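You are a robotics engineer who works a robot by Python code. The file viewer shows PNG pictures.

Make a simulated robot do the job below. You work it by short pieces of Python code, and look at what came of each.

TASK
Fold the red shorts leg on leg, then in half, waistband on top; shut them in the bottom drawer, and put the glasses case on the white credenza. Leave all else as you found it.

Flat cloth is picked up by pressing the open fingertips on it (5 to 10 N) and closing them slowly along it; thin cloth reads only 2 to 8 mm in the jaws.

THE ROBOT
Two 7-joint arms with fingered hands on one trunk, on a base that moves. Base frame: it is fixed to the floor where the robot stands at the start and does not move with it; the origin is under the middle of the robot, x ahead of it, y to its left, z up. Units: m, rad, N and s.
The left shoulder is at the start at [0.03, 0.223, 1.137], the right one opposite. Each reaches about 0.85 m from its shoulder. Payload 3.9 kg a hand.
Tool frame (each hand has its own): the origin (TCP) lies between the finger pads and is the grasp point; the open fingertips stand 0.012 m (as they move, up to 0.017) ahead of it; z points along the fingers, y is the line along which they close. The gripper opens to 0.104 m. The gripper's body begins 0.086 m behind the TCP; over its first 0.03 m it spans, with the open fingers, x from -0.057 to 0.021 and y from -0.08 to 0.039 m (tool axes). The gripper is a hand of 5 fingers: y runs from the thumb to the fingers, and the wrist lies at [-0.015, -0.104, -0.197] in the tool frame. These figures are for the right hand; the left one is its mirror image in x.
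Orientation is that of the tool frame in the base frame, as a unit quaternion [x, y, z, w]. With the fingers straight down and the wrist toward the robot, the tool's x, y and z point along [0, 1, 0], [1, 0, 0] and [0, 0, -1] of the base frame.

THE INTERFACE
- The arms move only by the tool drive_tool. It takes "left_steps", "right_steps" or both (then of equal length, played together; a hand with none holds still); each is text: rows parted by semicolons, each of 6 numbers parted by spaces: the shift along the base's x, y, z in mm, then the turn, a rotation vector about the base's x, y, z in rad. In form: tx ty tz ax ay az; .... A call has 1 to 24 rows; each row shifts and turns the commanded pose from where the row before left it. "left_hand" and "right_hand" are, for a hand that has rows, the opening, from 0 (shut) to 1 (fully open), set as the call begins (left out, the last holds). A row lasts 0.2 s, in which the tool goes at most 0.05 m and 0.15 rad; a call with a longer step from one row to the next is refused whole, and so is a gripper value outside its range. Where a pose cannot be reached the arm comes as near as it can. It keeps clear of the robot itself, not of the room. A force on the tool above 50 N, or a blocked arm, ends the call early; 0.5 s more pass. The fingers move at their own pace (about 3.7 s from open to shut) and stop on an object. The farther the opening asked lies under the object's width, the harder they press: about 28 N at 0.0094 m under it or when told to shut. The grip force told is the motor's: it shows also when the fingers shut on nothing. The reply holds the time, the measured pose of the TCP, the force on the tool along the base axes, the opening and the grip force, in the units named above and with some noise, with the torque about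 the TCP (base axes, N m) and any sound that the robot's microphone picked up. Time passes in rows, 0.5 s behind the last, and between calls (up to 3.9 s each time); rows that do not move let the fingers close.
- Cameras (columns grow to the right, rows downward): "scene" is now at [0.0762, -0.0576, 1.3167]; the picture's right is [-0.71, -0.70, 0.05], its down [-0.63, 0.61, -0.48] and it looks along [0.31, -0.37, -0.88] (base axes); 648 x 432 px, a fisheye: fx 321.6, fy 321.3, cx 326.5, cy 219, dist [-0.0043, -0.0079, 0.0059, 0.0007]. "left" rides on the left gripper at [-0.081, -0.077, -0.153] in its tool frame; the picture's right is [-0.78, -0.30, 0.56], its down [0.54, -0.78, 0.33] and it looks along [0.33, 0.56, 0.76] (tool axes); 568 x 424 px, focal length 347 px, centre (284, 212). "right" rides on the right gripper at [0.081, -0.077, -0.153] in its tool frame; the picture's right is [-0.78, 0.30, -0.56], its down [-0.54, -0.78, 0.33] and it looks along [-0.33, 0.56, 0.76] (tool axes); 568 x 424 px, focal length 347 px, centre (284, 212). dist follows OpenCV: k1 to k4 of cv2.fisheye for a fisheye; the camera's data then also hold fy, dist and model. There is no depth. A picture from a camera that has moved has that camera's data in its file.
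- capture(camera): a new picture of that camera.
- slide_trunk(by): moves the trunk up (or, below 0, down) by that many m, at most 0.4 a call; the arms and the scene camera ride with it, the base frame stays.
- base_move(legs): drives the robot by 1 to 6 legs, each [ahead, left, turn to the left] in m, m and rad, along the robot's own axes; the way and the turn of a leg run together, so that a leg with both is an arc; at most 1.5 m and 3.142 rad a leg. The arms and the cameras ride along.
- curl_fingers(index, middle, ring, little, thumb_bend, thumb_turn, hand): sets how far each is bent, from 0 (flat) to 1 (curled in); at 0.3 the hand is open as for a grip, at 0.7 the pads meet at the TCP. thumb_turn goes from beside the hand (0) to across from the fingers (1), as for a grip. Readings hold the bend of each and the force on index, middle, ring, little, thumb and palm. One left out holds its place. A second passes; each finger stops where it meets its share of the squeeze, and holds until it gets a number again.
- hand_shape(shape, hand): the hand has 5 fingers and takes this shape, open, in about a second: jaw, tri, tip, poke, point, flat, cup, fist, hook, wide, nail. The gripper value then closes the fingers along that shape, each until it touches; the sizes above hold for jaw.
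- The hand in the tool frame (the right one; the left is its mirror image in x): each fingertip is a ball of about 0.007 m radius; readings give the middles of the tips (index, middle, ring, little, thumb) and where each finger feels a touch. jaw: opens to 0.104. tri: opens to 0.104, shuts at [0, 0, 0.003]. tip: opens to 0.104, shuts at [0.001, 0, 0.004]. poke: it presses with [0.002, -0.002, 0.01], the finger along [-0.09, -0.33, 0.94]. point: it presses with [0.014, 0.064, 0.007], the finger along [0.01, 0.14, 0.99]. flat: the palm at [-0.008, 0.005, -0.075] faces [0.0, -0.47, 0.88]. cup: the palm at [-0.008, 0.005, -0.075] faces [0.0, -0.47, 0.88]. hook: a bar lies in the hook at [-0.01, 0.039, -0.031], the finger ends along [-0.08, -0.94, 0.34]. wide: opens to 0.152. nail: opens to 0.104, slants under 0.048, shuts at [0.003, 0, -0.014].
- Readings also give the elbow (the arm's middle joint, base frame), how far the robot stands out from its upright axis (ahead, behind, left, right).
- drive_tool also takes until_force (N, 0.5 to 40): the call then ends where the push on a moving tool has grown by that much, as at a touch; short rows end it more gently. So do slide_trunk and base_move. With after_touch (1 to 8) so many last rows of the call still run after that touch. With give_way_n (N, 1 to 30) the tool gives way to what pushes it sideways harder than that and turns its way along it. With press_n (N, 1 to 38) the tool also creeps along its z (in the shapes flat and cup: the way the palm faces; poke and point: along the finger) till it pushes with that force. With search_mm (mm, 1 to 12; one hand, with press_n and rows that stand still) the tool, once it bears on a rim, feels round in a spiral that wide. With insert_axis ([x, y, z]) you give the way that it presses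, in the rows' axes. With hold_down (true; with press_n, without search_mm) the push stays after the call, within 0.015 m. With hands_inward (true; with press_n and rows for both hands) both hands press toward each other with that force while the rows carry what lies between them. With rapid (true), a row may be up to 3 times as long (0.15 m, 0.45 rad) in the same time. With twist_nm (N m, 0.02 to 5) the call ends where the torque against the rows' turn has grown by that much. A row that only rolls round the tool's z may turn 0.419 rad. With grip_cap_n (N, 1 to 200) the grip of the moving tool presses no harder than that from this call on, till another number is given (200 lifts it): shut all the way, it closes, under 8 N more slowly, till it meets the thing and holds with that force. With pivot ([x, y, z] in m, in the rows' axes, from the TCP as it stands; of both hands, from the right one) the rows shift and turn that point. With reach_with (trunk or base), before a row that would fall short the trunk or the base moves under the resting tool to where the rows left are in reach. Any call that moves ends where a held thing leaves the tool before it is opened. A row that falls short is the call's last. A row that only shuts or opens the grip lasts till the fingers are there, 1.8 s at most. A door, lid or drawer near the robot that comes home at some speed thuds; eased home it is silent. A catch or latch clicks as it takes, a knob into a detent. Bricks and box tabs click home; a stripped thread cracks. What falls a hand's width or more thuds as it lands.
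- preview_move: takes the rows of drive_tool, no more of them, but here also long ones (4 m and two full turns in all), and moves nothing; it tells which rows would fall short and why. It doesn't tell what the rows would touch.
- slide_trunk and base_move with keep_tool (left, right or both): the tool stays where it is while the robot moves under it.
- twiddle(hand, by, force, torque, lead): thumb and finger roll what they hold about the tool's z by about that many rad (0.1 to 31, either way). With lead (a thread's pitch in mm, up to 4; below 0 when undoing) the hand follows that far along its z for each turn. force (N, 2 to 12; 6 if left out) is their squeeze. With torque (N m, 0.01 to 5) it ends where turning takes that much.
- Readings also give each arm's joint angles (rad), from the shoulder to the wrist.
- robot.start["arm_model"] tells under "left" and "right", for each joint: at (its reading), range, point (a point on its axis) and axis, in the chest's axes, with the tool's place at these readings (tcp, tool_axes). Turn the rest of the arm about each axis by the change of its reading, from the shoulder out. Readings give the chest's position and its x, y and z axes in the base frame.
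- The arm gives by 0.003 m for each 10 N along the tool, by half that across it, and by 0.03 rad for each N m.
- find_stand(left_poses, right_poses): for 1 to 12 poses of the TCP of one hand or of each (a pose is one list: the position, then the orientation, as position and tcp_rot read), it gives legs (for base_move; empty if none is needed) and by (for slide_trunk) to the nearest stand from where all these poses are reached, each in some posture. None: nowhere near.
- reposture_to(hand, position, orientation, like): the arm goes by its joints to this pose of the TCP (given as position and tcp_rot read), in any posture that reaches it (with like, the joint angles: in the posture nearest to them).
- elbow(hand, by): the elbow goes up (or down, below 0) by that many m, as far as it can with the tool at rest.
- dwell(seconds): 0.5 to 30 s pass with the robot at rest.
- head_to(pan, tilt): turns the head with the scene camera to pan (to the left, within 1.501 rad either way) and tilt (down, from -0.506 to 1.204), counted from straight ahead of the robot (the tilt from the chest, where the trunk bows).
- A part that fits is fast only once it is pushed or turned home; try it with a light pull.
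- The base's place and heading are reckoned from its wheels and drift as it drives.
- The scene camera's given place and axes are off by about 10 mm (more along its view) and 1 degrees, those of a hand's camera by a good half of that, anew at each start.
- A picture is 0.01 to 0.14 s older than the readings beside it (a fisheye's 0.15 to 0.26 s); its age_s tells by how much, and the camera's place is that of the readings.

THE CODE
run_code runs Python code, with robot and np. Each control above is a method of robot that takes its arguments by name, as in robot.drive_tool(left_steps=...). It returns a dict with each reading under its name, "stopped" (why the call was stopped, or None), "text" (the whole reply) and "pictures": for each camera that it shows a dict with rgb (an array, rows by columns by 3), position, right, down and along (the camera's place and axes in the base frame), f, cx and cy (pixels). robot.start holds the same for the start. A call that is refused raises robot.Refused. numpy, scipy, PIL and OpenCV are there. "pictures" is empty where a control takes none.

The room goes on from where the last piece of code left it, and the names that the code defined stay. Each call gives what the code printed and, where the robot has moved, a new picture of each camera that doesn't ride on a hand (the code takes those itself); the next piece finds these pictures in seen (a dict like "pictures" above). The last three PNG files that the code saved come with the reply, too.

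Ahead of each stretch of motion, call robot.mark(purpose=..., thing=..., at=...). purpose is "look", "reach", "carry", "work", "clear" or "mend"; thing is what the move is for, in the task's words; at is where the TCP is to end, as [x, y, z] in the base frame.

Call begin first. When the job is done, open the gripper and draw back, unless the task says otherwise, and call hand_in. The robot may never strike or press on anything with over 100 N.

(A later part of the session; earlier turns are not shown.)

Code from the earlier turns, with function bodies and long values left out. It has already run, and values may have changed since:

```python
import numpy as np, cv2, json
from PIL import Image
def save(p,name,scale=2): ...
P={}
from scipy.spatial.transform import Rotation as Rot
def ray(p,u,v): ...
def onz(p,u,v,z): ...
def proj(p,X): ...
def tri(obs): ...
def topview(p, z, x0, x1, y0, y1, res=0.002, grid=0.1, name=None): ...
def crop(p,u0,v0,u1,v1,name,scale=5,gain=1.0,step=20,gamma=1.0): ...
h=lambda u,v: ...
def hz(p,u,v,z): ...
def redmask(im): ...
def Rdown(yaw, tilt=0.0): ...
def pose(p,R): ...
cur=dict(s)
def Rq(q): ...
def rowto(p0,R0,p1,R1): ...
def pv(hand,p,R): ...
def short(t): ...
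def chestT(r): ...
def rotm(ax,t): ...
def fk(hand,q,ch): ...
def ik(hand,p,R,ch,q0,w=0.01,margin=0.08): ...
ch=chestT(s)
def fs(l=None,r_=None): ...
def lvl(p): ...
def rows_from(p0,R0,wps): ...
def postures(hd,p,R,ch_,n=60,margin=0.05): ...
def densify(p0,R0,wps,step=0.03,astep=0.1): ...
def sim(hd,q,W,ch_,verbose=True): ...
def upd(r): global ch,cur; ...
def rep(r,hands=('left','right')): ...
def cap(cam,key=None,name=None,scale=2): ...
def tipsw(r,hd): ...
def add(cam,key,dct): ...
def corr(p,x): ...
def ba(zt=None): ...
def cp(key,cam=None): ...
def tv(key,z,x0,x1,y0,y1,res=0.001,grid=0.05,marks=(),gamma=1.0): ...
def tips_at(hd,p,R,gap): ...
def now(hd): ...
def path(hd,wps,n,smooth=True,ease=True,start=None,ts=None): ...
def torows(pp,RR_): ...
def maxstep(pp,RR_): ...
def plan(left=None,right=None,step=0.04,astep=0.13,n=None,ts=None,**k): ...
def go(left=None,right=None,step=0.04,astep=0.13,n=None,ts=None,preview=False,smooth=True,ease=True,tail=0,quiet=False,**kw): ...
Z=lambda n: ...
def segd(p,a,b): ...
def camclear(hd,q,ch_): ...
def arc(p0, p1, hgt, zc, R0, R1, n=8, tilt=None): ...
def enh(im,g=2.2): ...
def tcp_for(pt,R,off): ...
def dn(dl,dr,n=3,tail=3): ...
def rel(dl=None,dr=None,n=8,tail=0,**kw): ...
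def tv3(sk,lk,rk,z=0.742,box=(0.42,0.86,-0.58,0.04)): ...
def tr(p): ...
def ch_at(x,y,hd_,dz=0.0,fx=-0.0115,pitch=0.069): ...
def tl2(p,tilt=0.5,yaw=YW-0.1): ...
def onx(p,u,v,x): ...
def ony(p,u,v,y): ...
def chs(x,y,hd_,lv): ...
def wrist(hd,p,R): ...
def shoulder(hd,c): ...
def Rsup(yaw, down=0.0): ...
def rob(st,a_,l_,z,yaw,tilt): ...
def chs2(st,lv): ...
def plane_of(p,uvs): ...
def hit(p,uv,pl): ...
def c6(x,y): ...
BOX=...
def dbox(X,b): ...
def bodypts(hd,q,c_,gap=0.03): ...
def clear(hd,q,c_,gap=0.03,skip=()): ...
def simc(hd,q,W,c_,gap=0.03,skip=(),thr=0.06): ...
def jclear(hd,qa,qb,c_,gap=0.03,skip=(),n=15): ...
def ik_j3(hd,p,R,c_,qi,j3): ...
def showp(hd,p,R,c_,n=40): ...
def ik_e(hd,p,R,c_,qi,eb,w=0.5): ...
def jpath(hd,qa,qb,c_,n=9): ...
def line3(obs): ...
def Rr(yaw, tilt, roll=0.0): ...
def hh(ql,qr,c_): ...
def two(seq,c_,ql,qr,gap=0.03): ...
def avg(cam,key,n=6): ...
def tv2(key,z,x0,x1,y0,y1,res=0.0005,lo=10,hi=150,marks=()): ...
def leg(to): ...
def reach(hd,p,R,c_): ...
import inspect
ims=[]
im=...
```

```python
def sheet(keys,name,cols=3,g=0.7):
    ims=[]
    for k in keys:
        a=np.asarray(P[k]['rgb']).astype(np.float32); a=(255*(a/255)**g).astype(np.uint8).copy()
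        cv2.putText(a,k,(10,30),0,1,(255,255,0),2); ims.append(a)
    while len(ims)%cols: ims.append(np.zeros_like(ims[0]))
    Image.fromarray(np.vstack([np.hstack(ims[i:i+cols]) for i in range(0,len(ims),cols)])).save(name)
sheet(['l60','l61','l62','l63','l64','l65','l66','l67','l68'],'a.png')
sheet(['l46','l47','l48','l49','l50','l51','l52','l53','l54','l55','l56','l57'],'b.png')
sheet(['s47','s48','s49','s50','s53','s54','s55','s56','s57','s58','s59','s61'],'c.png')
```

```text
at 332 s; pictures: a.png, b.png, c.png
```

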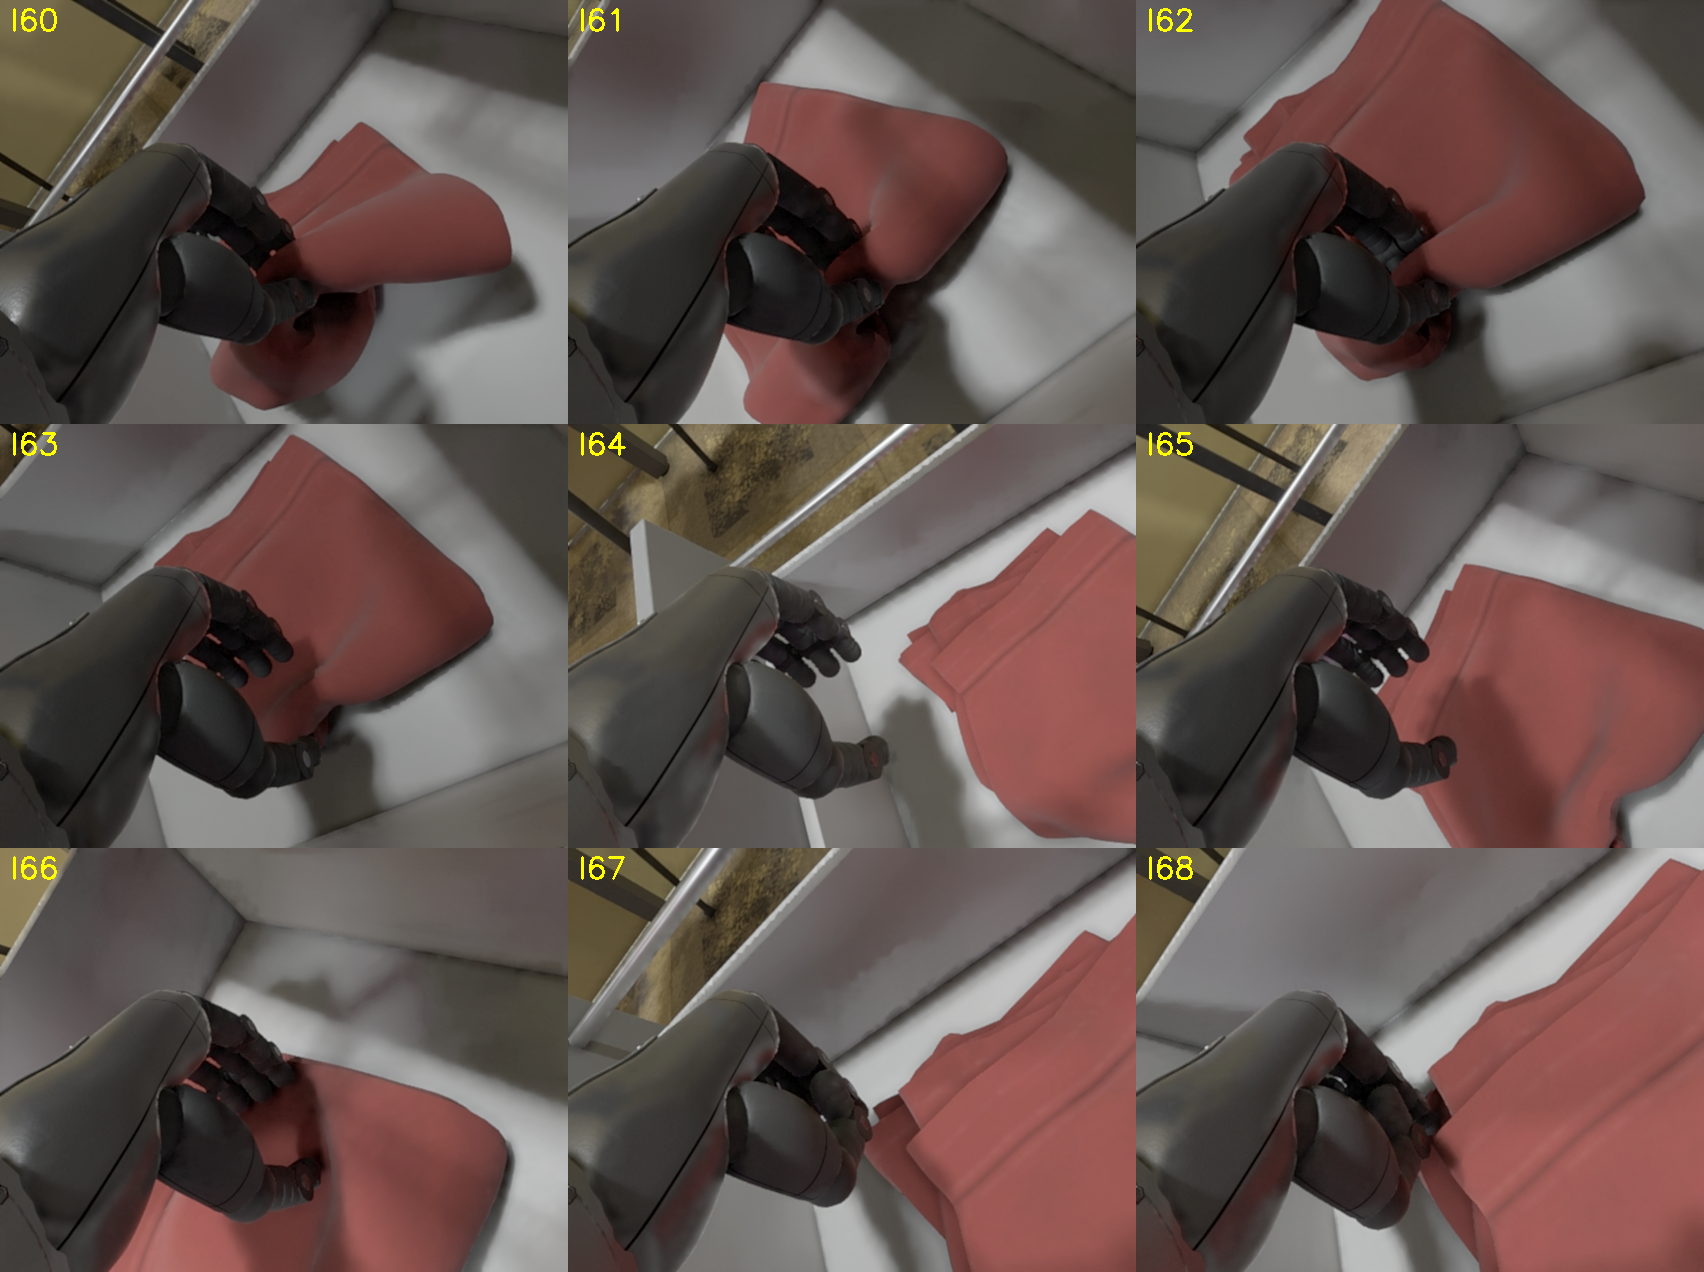

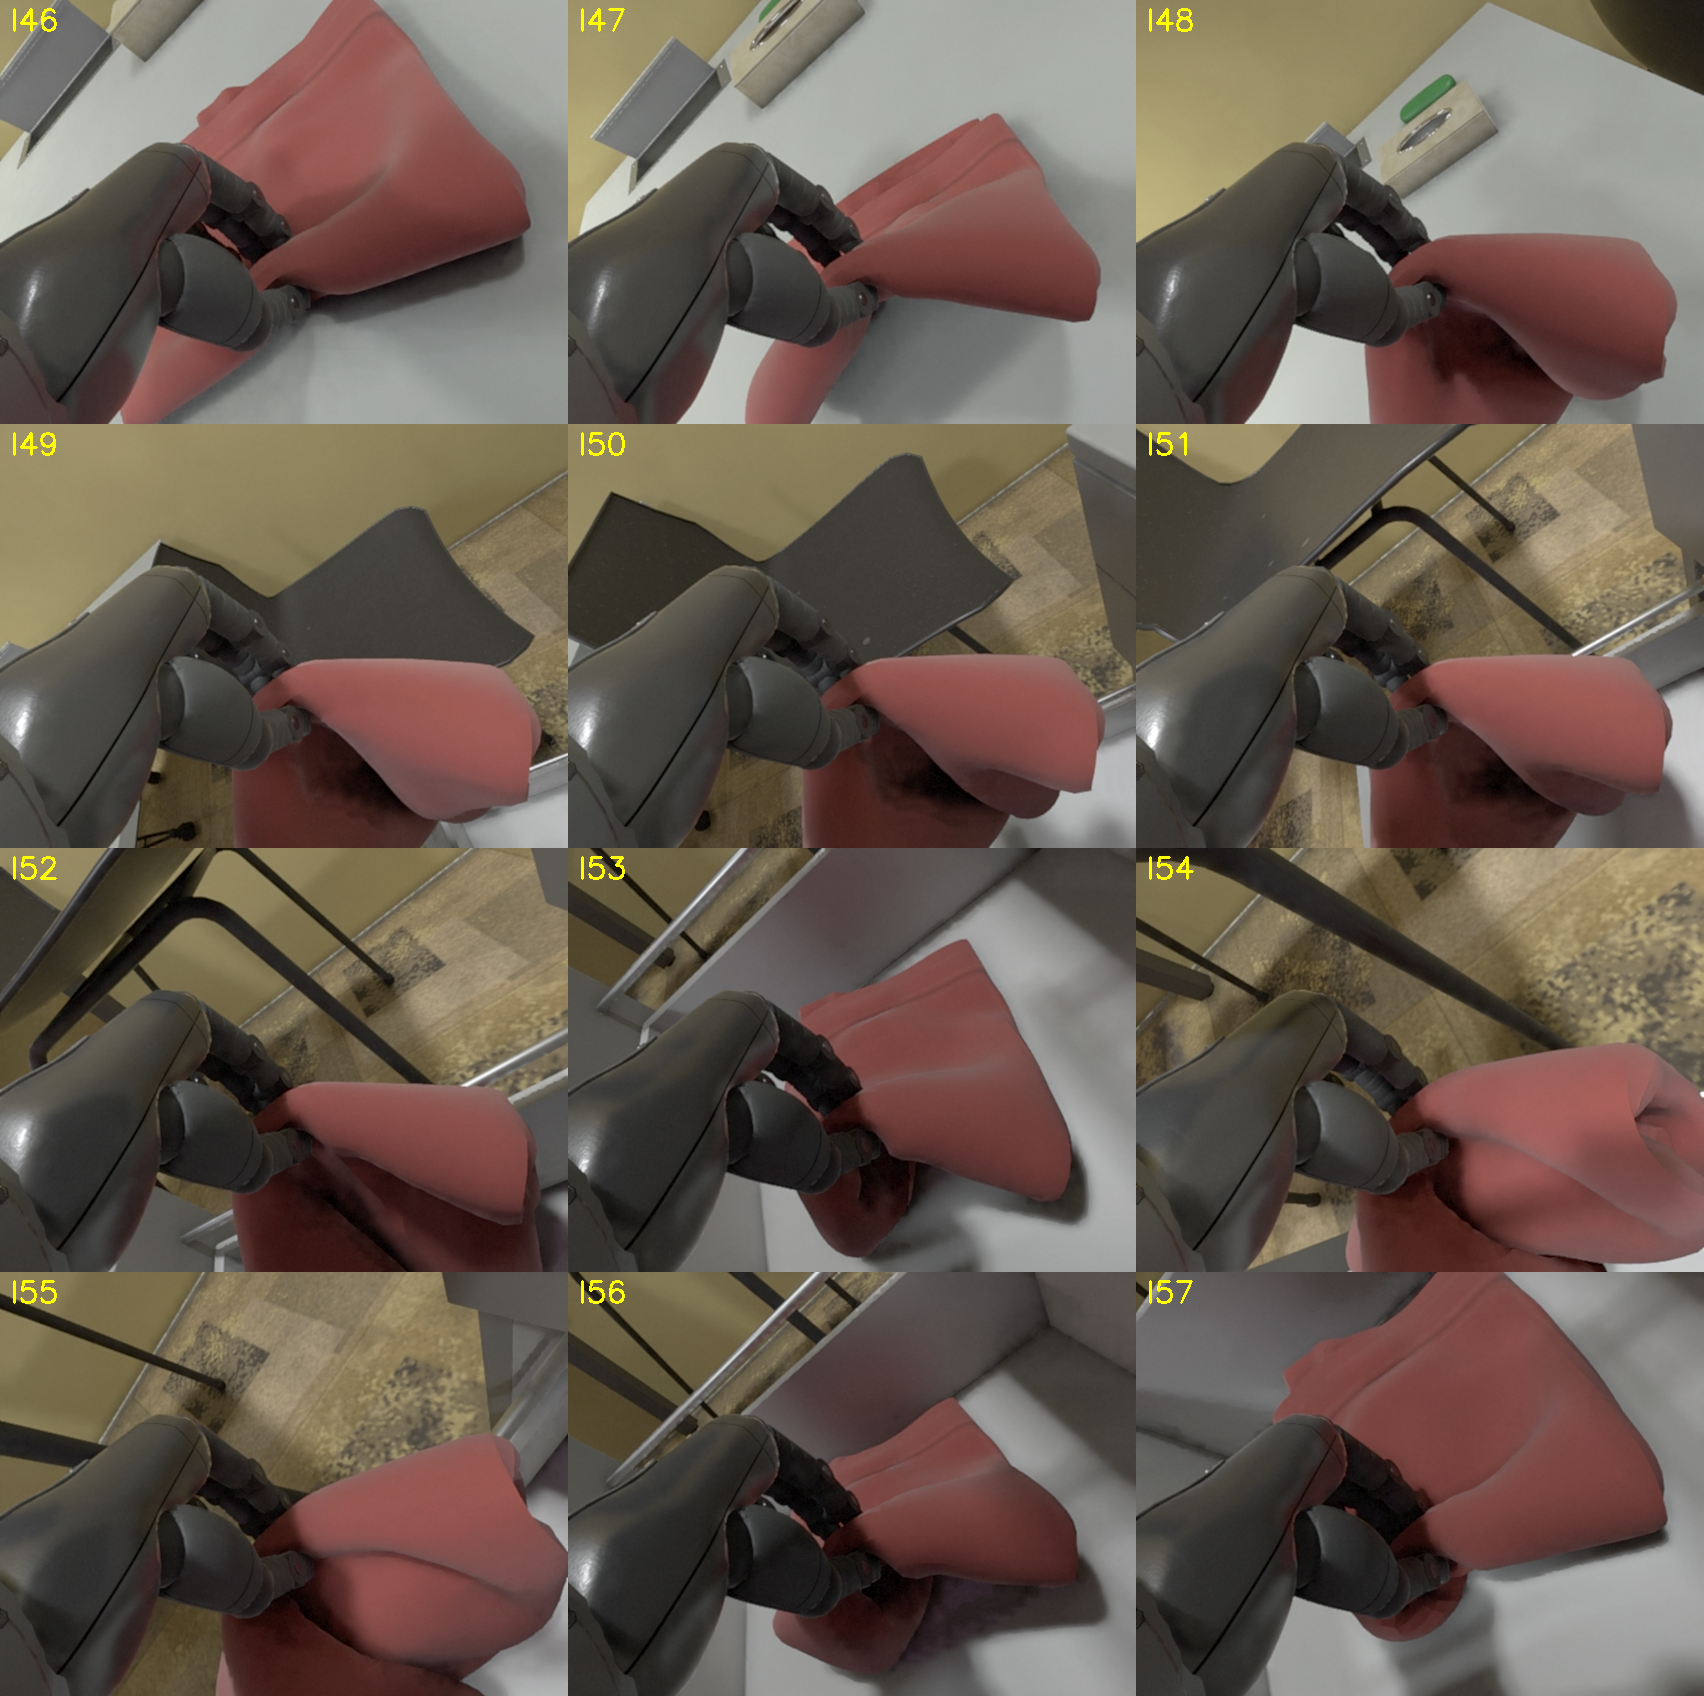

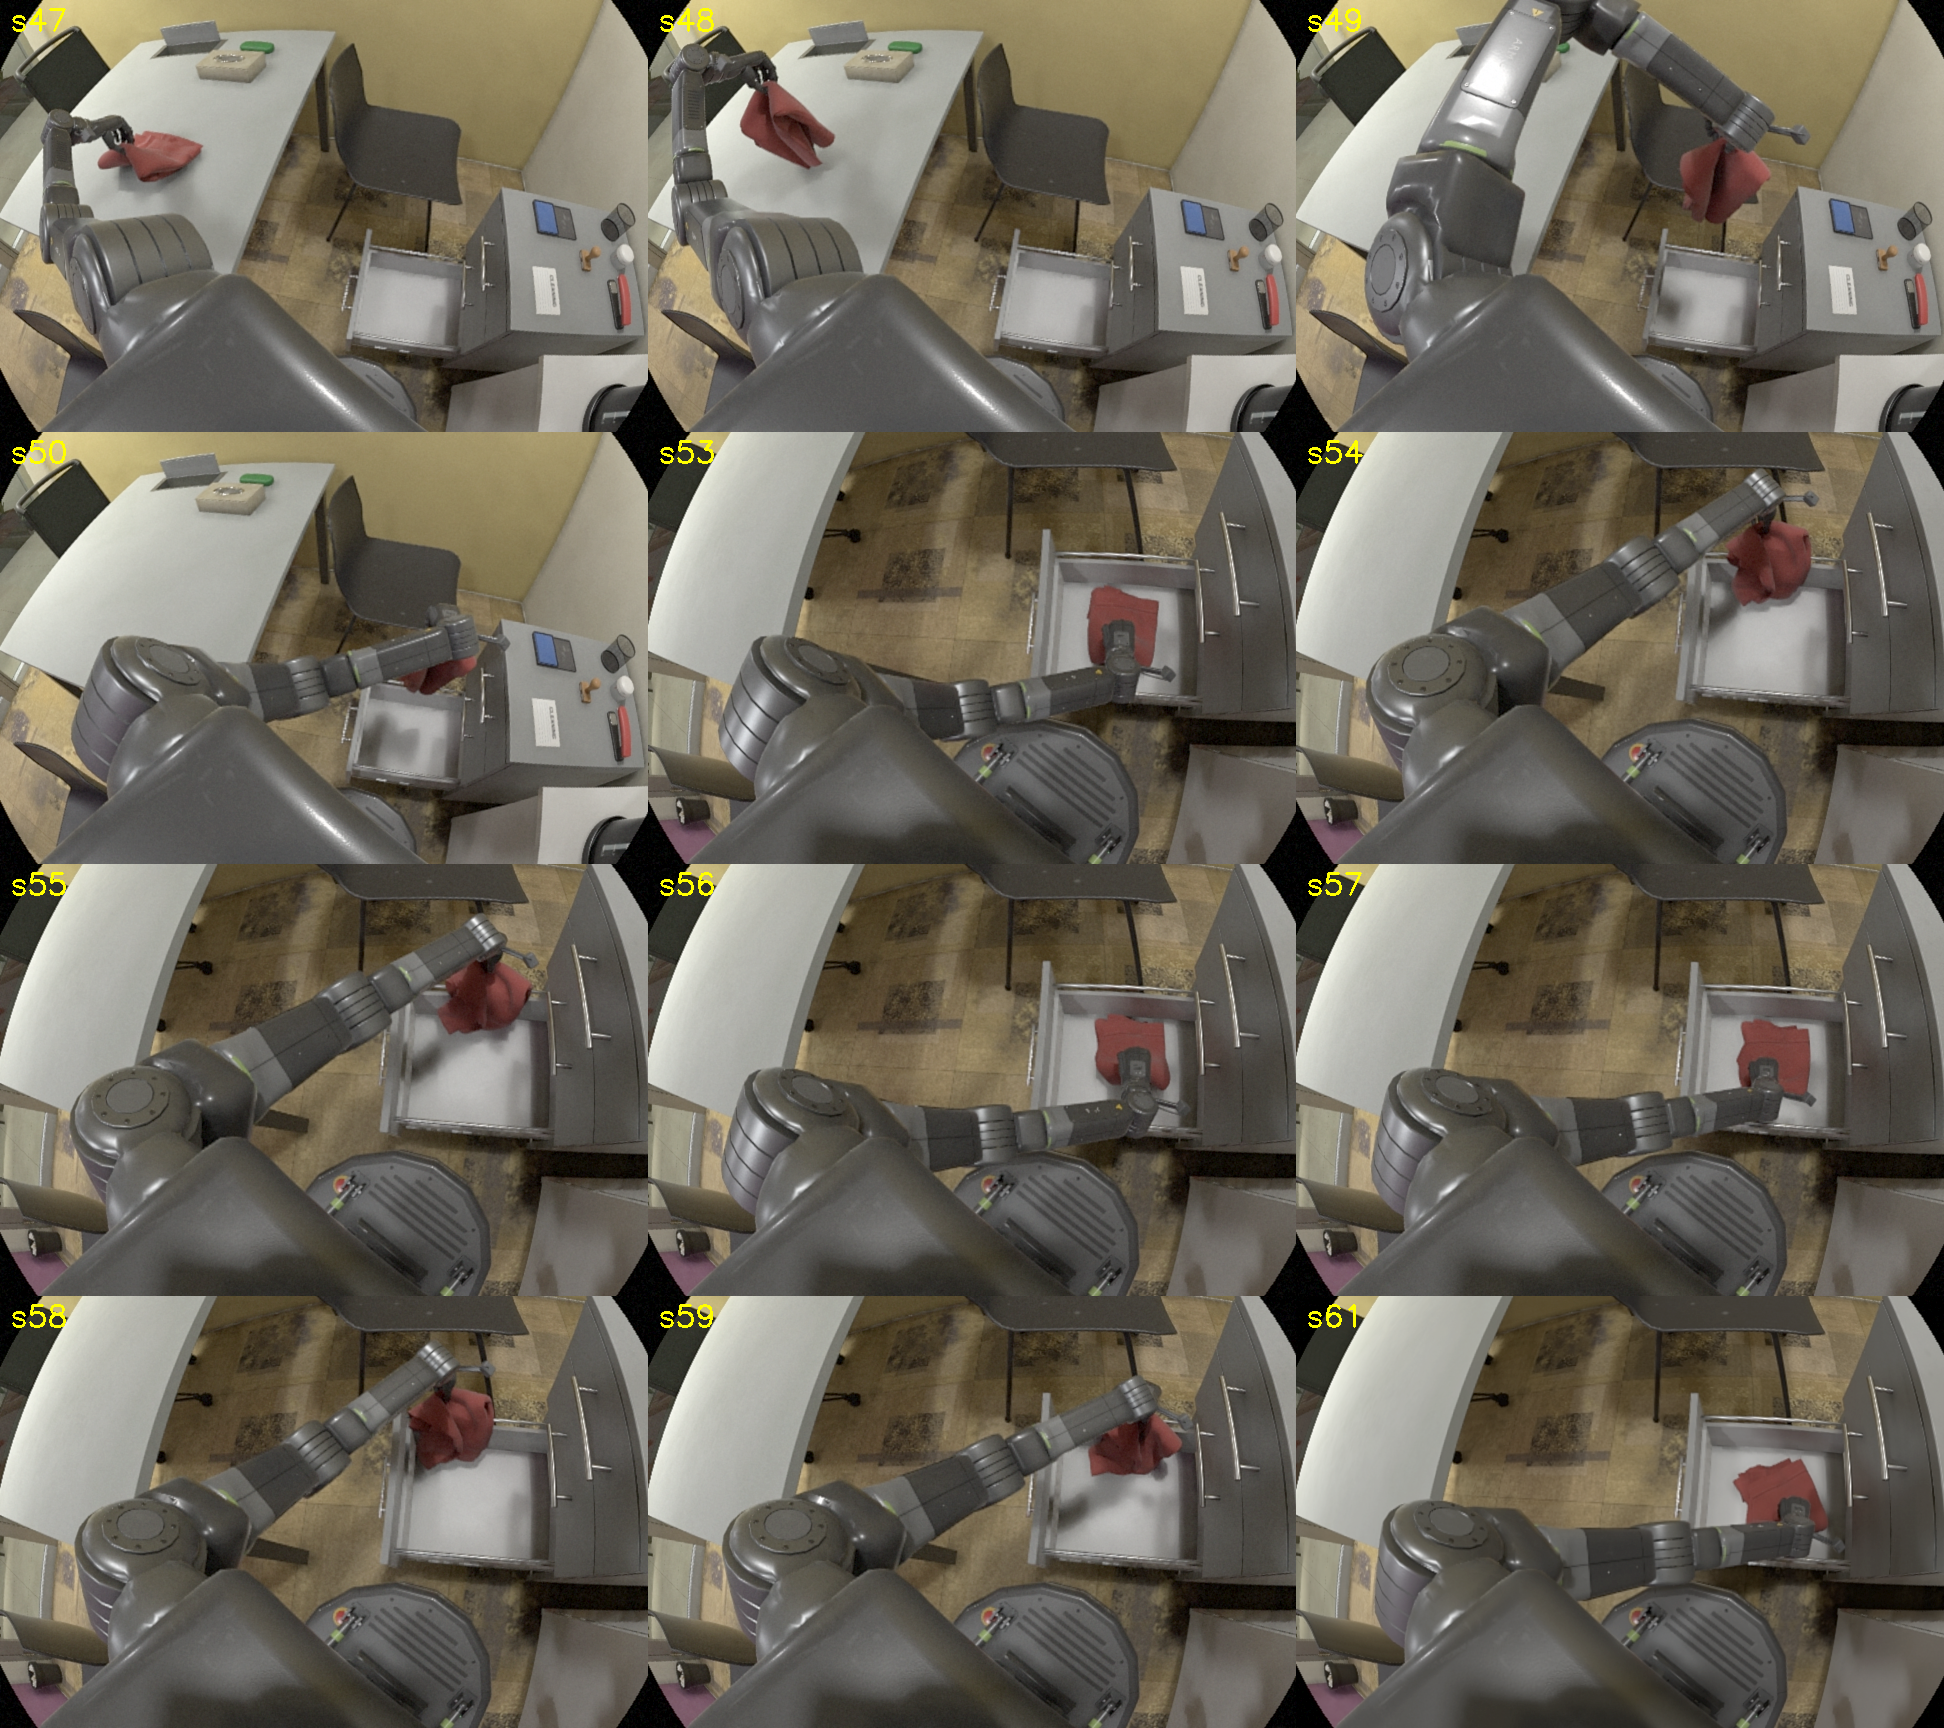

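```python
im=tv('l70',0.08,-0.30,-0.03,-0.42,-0.18,res=0.0003,grid=0.02,gamma=0.7)
Image.fromarray(im).save('a.png')
im=tv('l64',0.082,-0.36,-0.03,-0.42,-0.10,res=0.0004,grid=0.02,gamma=0.8)
Image.fromarray(im).save('b.png')
print(cur['left_fingertips'],cur['left_force'],cur['left_finger forces'])
print(BOX)
```

```text
[[-0.0021, 0.0008, 0.0028], [0.0093, -0.0042, -0.0468], [0.025, -0.0066, -0.055], [0.0376, -0.0097, -0.0612], [-0.006, -0.0033, -0.0415]] [-0.6, -0.7, 1.0] [0.1, 0.0, 0.0, 0.0, 0.1, 0.1]
{'table': ((0.24, -1.17, 0.695), (1.4, 0.015, 0.73)), 'tleg': ((0.3, -0.07, 0), (0.335, -0.02, 0.7)), 'cab': ((-0.95, -0.463, 0.295), (-0.389, -0.041, 0.657)), 'h1': ((-0.39, -0.338, 0.56), (-0.345, -0.167, 0.58)), 'h2': ((-0.39, -0.338, 0.394), (-0.345, -0.167, 0.41)), 'dfront': ((-0.024, -0.466, 0.04), (-0.006, -0.046, 0.3)), 'dinner': ((-0.037, -0.44, 0.04), (-0.024, -0.075, 0.2)), 'dnear': ((-0.39, -0.089, 0.04), (-0.024, -0.075, 0.245)), 'dfar': ((-0.39, -0.435, 0.04), (-0.024, -0.418, 0.245)), 'seat': ((-0.31, -0.97, 0.42), (0.14, -0.53, 0.48)), 'back': ((0.08, -0.97, 0.45), (0.2, -0.54, 0.81)), 'cred': ((-0.9, 0.03, 0), (-0.45, 1.7, 0.72)), 'cleg': ((-0.258, -0.58, 0.25), (-0.215, -0.546, 0.42))}
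at 332 s; pictures: a.png, b.png
```

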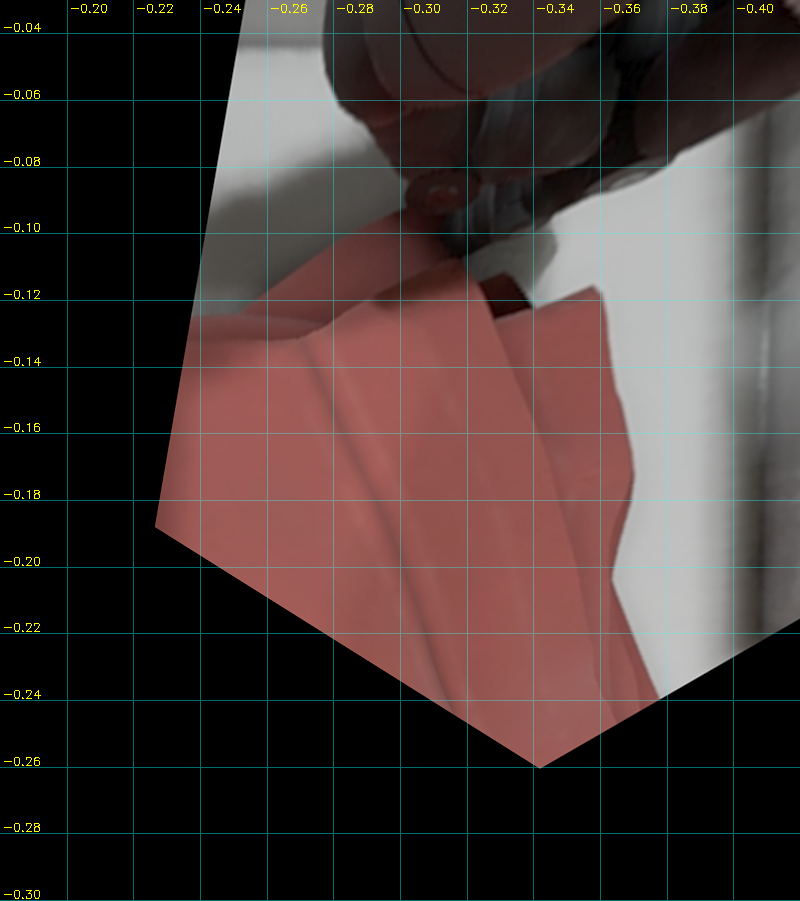

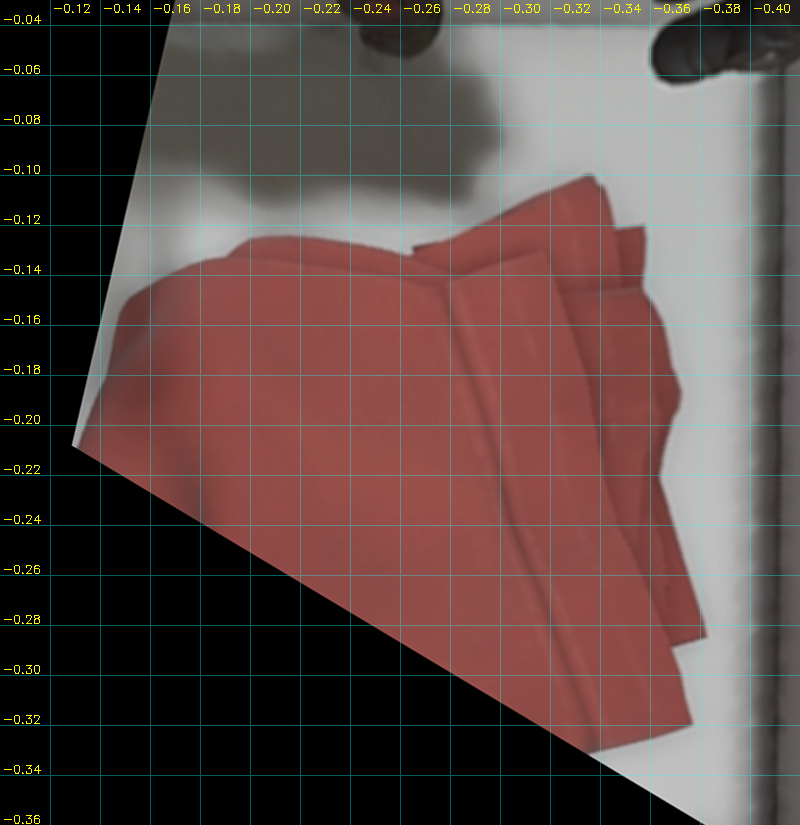

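```python
def enh(key,u0,v0,u1,v1,s=4):
    a=np.asarray(P[key]['rgb']).astype(np.float32)[v0:v1,u0:u1]
    g=a[...,0]; m=(a[...,0]>1.35*a[...,1])
    lo,hi=np.percentile(g[m],[1,99.5]); g2=np.clip((g-lo)/(hi-lo),0,1)
    bl=cv2.GaussianBlur(g2,(0,0),6); g3=np.clip(0.5+2.5*(g2-bl)+0.4*(g2-0.5),0,1)
    out=np.where(m[...,None],(g3[...,None]*np.array([255,200,200])),a*0.6).astype(np.uint8)
    return cv2.resize(out,None,fx=s,fy=s,interpolation=cv2.INTER_CUBIC)
a=enh('l64',310,60,568,340,3); b=enh('l67',280,60,538,340,3); c=enh('l70',270,0,528,280,3); d=enh('l68',270,0,528,280,3)
Image.fromarray(np.vstack([np.hstack([a,b]),np.hstack([d,c])])).save('a.png')
sheet(['l25','l26','l27','l28','r29','l31','l43','l44','l45'],'b.png')
```

```text
at 332 s; pictures: a.png, b.png
```

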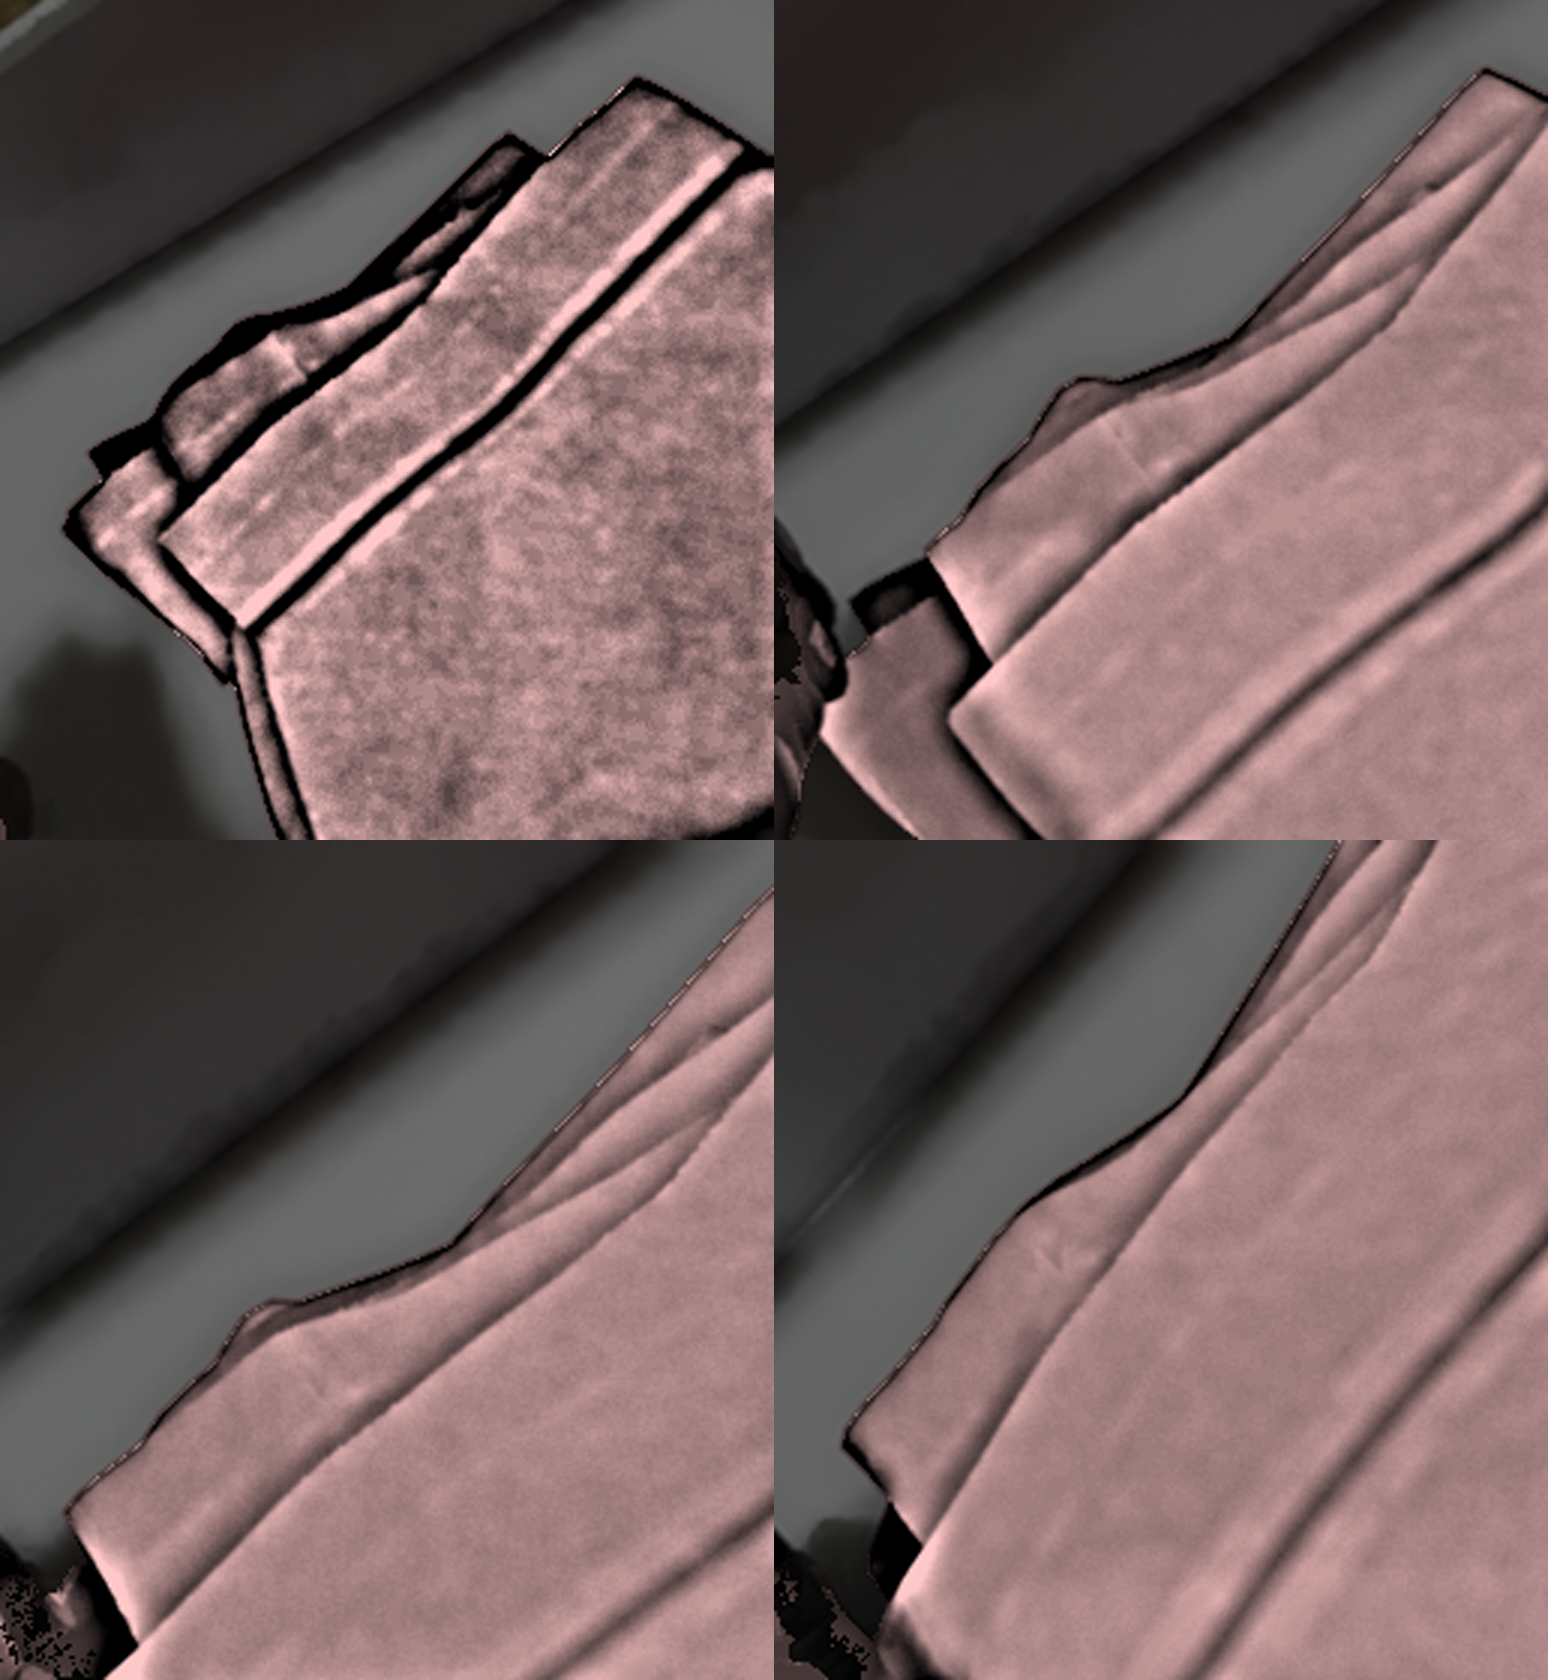

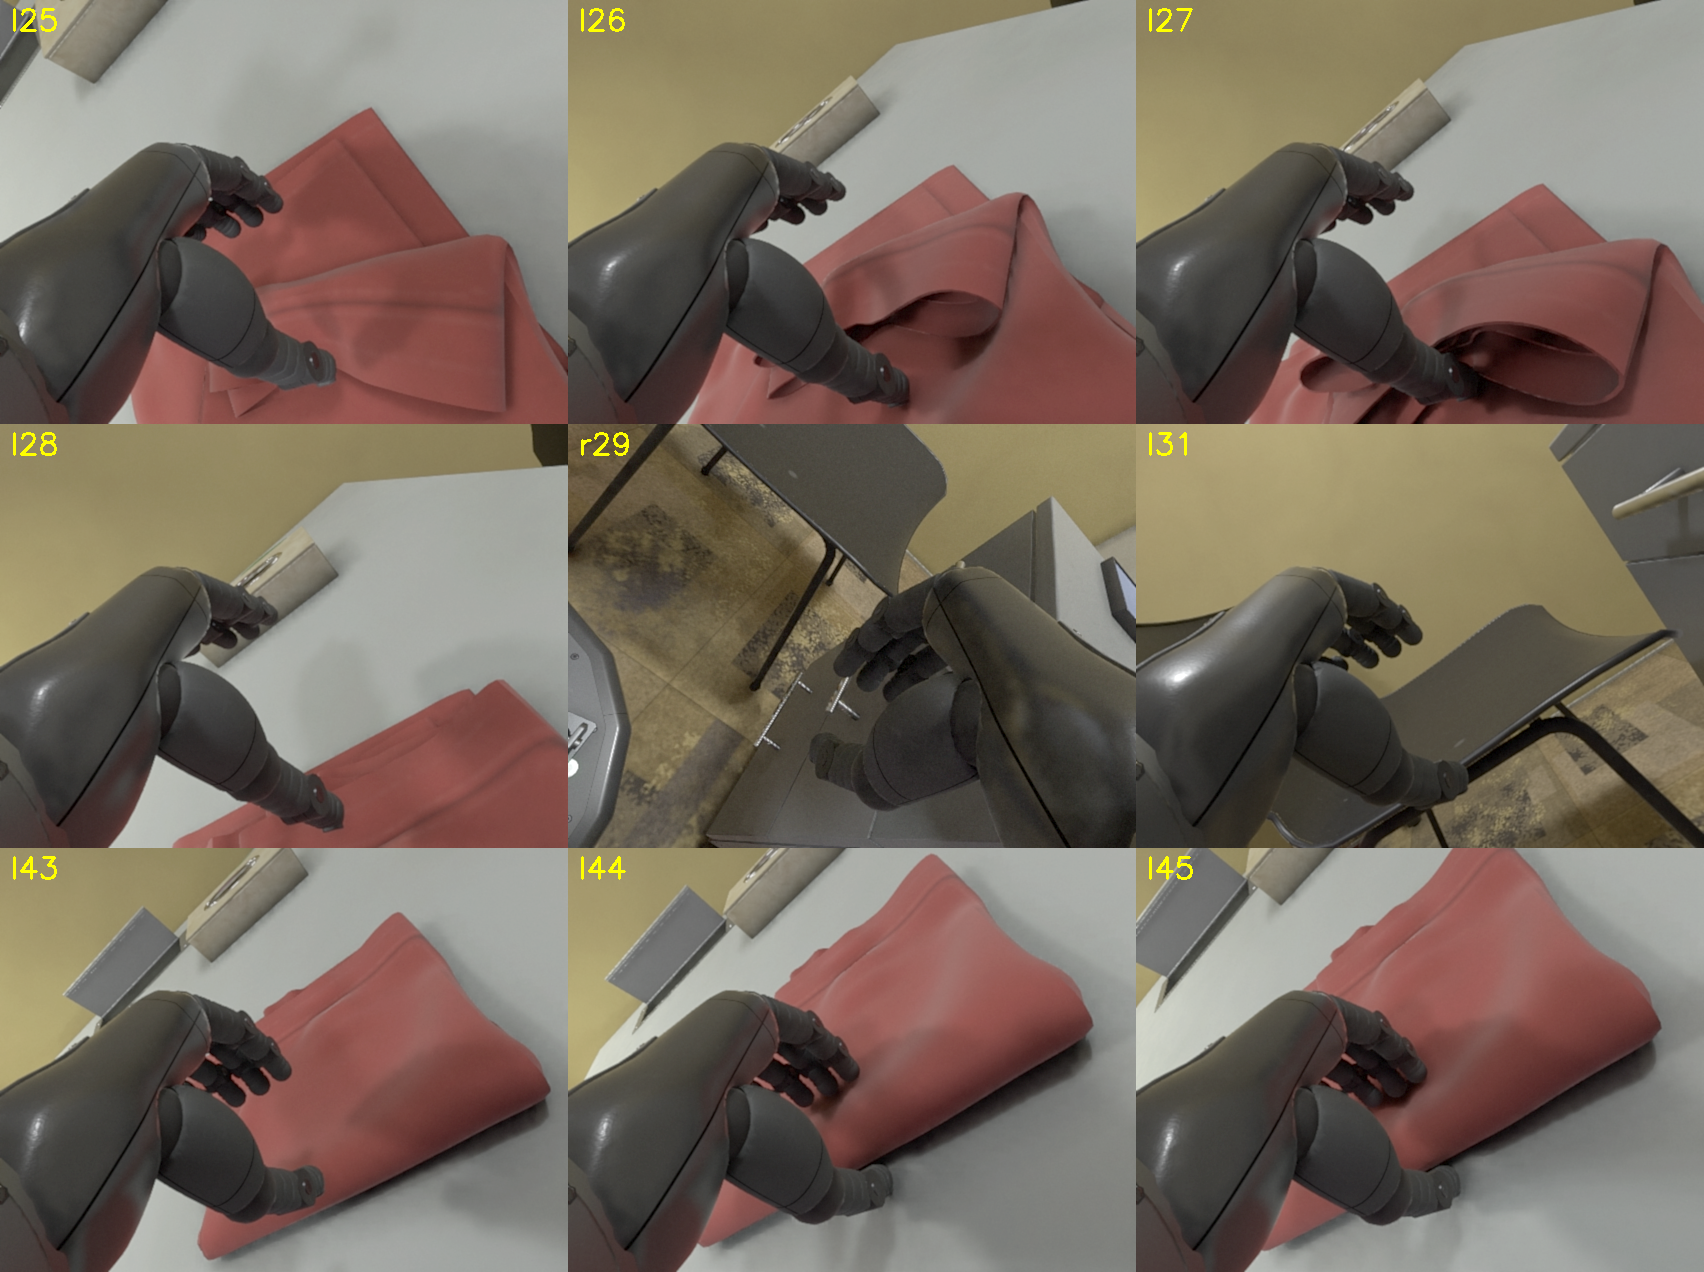

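```python
def Rs(yaw,tilt=0,lean=0.2): return Rot.from_rotvec([-lean,0,0]).as_matrix()@Rdown(yaw,tilt)
q0=np.array(cur['left_joint angles']); c_=ch() if callable(ch) else ch
p0,R0=now('left')
W=[(np.array([-0.12,-0.305,0.135]),Rr(-1.55,-0.05,-0.25)),
   (np.array([-0.20,-0.27,0.15]),Rs(-2.2,0,0.05)),
   (np.array([-0.245,-0.26,0.125]),Rs(-2.75,0,0.1)),
   (np.array([-0.245,-0.26,0.095]),Rs(-2.75,0,0.1)),
   (np.array([-0.325,-0.235,0.095]),Rs(-3.0,0,0.1)),
   (np.array([-0.30,-0.26,0.135]),Rs(-3.03,0,0.15)),
   (np.array([-0.245,-0.31,0.12]),Rs(-3.05,0,0.2)),
   (np.array([-0.245,-0.31,0.09]),Rs(-3.05,0,0.2)),
   (np.array([-0.213,-0.305,0.07]),Rs(-3.05,0,0.2))]
q=simc('left',q0,W,c_,gap=0.1)
for p,R in W: print(round(reach('left',p,R,c_),3),end=' ')
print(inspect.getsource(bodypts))
```

```text
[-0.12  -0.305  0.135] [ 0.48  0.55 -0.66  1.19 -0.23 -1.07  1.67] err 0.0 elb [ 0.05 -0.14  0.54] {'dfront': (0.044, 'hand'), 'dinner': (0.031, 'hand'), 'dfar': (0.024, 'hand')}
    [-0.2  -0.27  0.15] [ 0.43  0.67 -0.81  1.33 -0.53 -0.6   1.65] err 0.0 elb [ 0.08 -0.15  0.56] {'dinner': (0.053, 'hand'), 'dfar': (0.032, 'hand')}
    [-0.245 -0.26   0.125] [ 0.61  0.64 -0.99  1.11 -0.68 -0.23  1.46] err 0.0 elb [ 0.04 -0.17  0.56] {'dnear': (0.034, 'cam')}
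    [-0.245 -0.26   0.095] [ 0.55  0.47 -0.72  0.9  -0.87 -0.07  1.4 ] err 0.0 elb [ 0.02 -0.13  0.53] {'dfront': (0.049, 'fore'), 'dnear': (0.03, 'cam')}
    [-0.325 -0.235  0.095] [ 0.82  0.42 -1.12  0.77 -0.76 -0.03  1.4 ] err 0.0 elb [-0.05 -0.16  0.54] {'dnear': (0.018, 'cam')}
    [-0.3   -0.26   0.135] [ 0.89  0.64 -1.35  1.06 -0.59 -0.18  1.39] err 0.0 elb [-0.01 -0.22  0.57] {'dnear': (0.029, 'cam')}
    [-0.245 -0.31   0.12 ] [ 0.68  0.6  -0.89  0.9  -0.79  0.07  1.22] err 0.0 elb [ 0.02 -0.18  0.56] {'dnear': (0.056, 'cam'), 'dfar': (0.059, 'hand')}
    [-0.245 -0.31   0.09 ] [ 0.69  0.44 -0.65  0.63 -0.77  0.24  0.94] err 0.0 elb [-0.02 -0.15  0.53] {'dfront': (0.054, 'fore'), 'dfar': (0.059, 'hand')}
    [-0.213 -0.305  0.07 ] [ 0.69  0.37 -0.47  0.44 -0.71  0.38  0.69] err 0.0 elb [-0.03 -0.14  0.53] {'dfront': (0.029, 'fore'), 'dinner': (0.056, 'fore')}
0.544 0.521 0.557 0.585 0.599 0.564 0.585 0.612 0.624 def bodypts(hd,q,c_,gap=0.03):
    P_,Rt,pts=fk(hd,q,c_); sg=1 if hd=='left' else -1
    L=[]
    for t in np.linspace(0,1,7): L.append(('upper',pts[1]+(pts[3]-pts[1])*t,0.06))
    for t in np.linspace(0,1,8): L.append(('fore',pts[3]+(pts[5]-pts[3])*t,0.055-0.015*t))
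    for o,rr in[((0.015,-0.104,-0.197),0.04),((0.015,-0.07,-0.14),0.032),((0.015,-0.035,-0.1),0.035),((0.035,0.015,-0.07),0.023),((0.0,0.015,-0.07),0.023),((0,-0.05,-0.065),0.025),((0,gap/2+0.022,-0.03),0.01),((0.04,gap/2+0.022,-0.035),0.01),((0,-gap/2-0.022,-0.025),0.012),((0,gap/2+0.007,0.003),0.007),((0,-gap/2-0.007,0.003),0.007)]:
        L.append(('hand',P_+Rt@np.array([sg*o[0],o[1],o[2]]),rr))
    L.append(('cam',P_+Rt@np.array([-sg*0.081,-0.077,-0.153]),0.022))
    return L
at 332 s; pictures: none, as the robot has not moved
```

```python
robot.mark(purpose='mend',thing='red shorts',at=[-0.245,-0.29,0.125])
r=go([(np.array([-0.115,-0.305,0.135]),Rr(-1.55,-0.05,-0.25)),(np.array([-0.21,-0.275,0.15]),Rs(-2.3,0,0.05))],step=0.03)
r=upd(robot.hand_shape(shape='wide',hand='left')); TIPS={}; TIPS[r['left_finger_gap']]=r['left_fingertips']; print(r['left_finger_gap'],r['left_fingertips'])
r=go([(np.array([-0.245,-0.29,0.125]),Rs(-2.75,0,0.1))],step=0.02,astep=0.07,tail=4,left_hand=0.6,grip_cap_n=200)
TIPS[r['left_finger_gap']]=r['left_fingertips']; print(r['left_finger_gap'],r['left_fingertips'])
avg('left','l71',3); avg('scene','s71',3)
Image.fromarray(tv2('s71',0.085,-0.47,0.02,-0.47,-0.03,res=0.0006,marks=[t[:2] for t in tipsw(r,'left')])).save('a.png'); save(P['l71'],'b.png',2)
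```

```text
t 334.7 stopped None {"left joints allow a turn about the tool's z of": [5.585, -3.142], 'stops so far': '2, the hardest at 69 N'}
left p [-0.2095, -0.2747, 0.1502] q [0.934, -0.356, 0.009, 0.023] F [0.2, -0.2, 0.1] gap 0.0 grip 0.1 ff [0.0, 0.0, 0.0, 0.0, 0.0, 0.0]
     j [0.457, 0.679, -0.813, 1.306, -0.503, -0.515, 1.564] elbow [0.075, -0.158, 0.566]
base [-0.0831, 0.254, -2.454] chest [-0.1681, 0.1821, 0.8494] trunk [-0.003, 0.388] out [0.48, 0.47, 0.5, 0.37]
0.1463 [[-0.0057, 0.0797, -0.0122], [0.0111, 0.0806, -0.0113], [0.0282, 0.0794, -0.0143], [0.0458, 0.0701, -0.0287], [0.0001, -0.081, -0.0123]]
t 338.3 stopped None {'left_mean force': [0.24, -0.09, 0.22], 'right_mean force': [0.14, -0.44, 0.16], "left joints allow a turn about the tool's z of": [1.396, -2.443], 'stops so far': '2, the hardest at 69 N'}
left p [-0.2454, -0.2903, 0.124] q [0.829, -0.556, 0.027, 0.044] F [0.2, 0.0, 0.3] gap 0.0902 grip 0.0 ff [0.0, 0.1, 0.1, 0.0, 0.1, 0.1]
     j [0.628, 0.623, -0.906, 1.021, -0.654, -0.124, 1.388] elbow [0.03, -0.174, 0.557]
base [-0.0831, 0.254, -2.454] chest [-0.1683, 0.182, 0.8494] trunk [-0.003, 0.388] out [0.55, 0.47, 0.48, 0.37]
0.0902 [[-0.0064, 0.0522, 0.0039], [0.0111, 0.0534, 0.0043], [0.0277, 0.054, 0.0], [0.0422, 0.0491, -0.0156], [0.0, -0.0533, 0.0033]]
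at 338 s; pictures: scene, a.png, b.png
```

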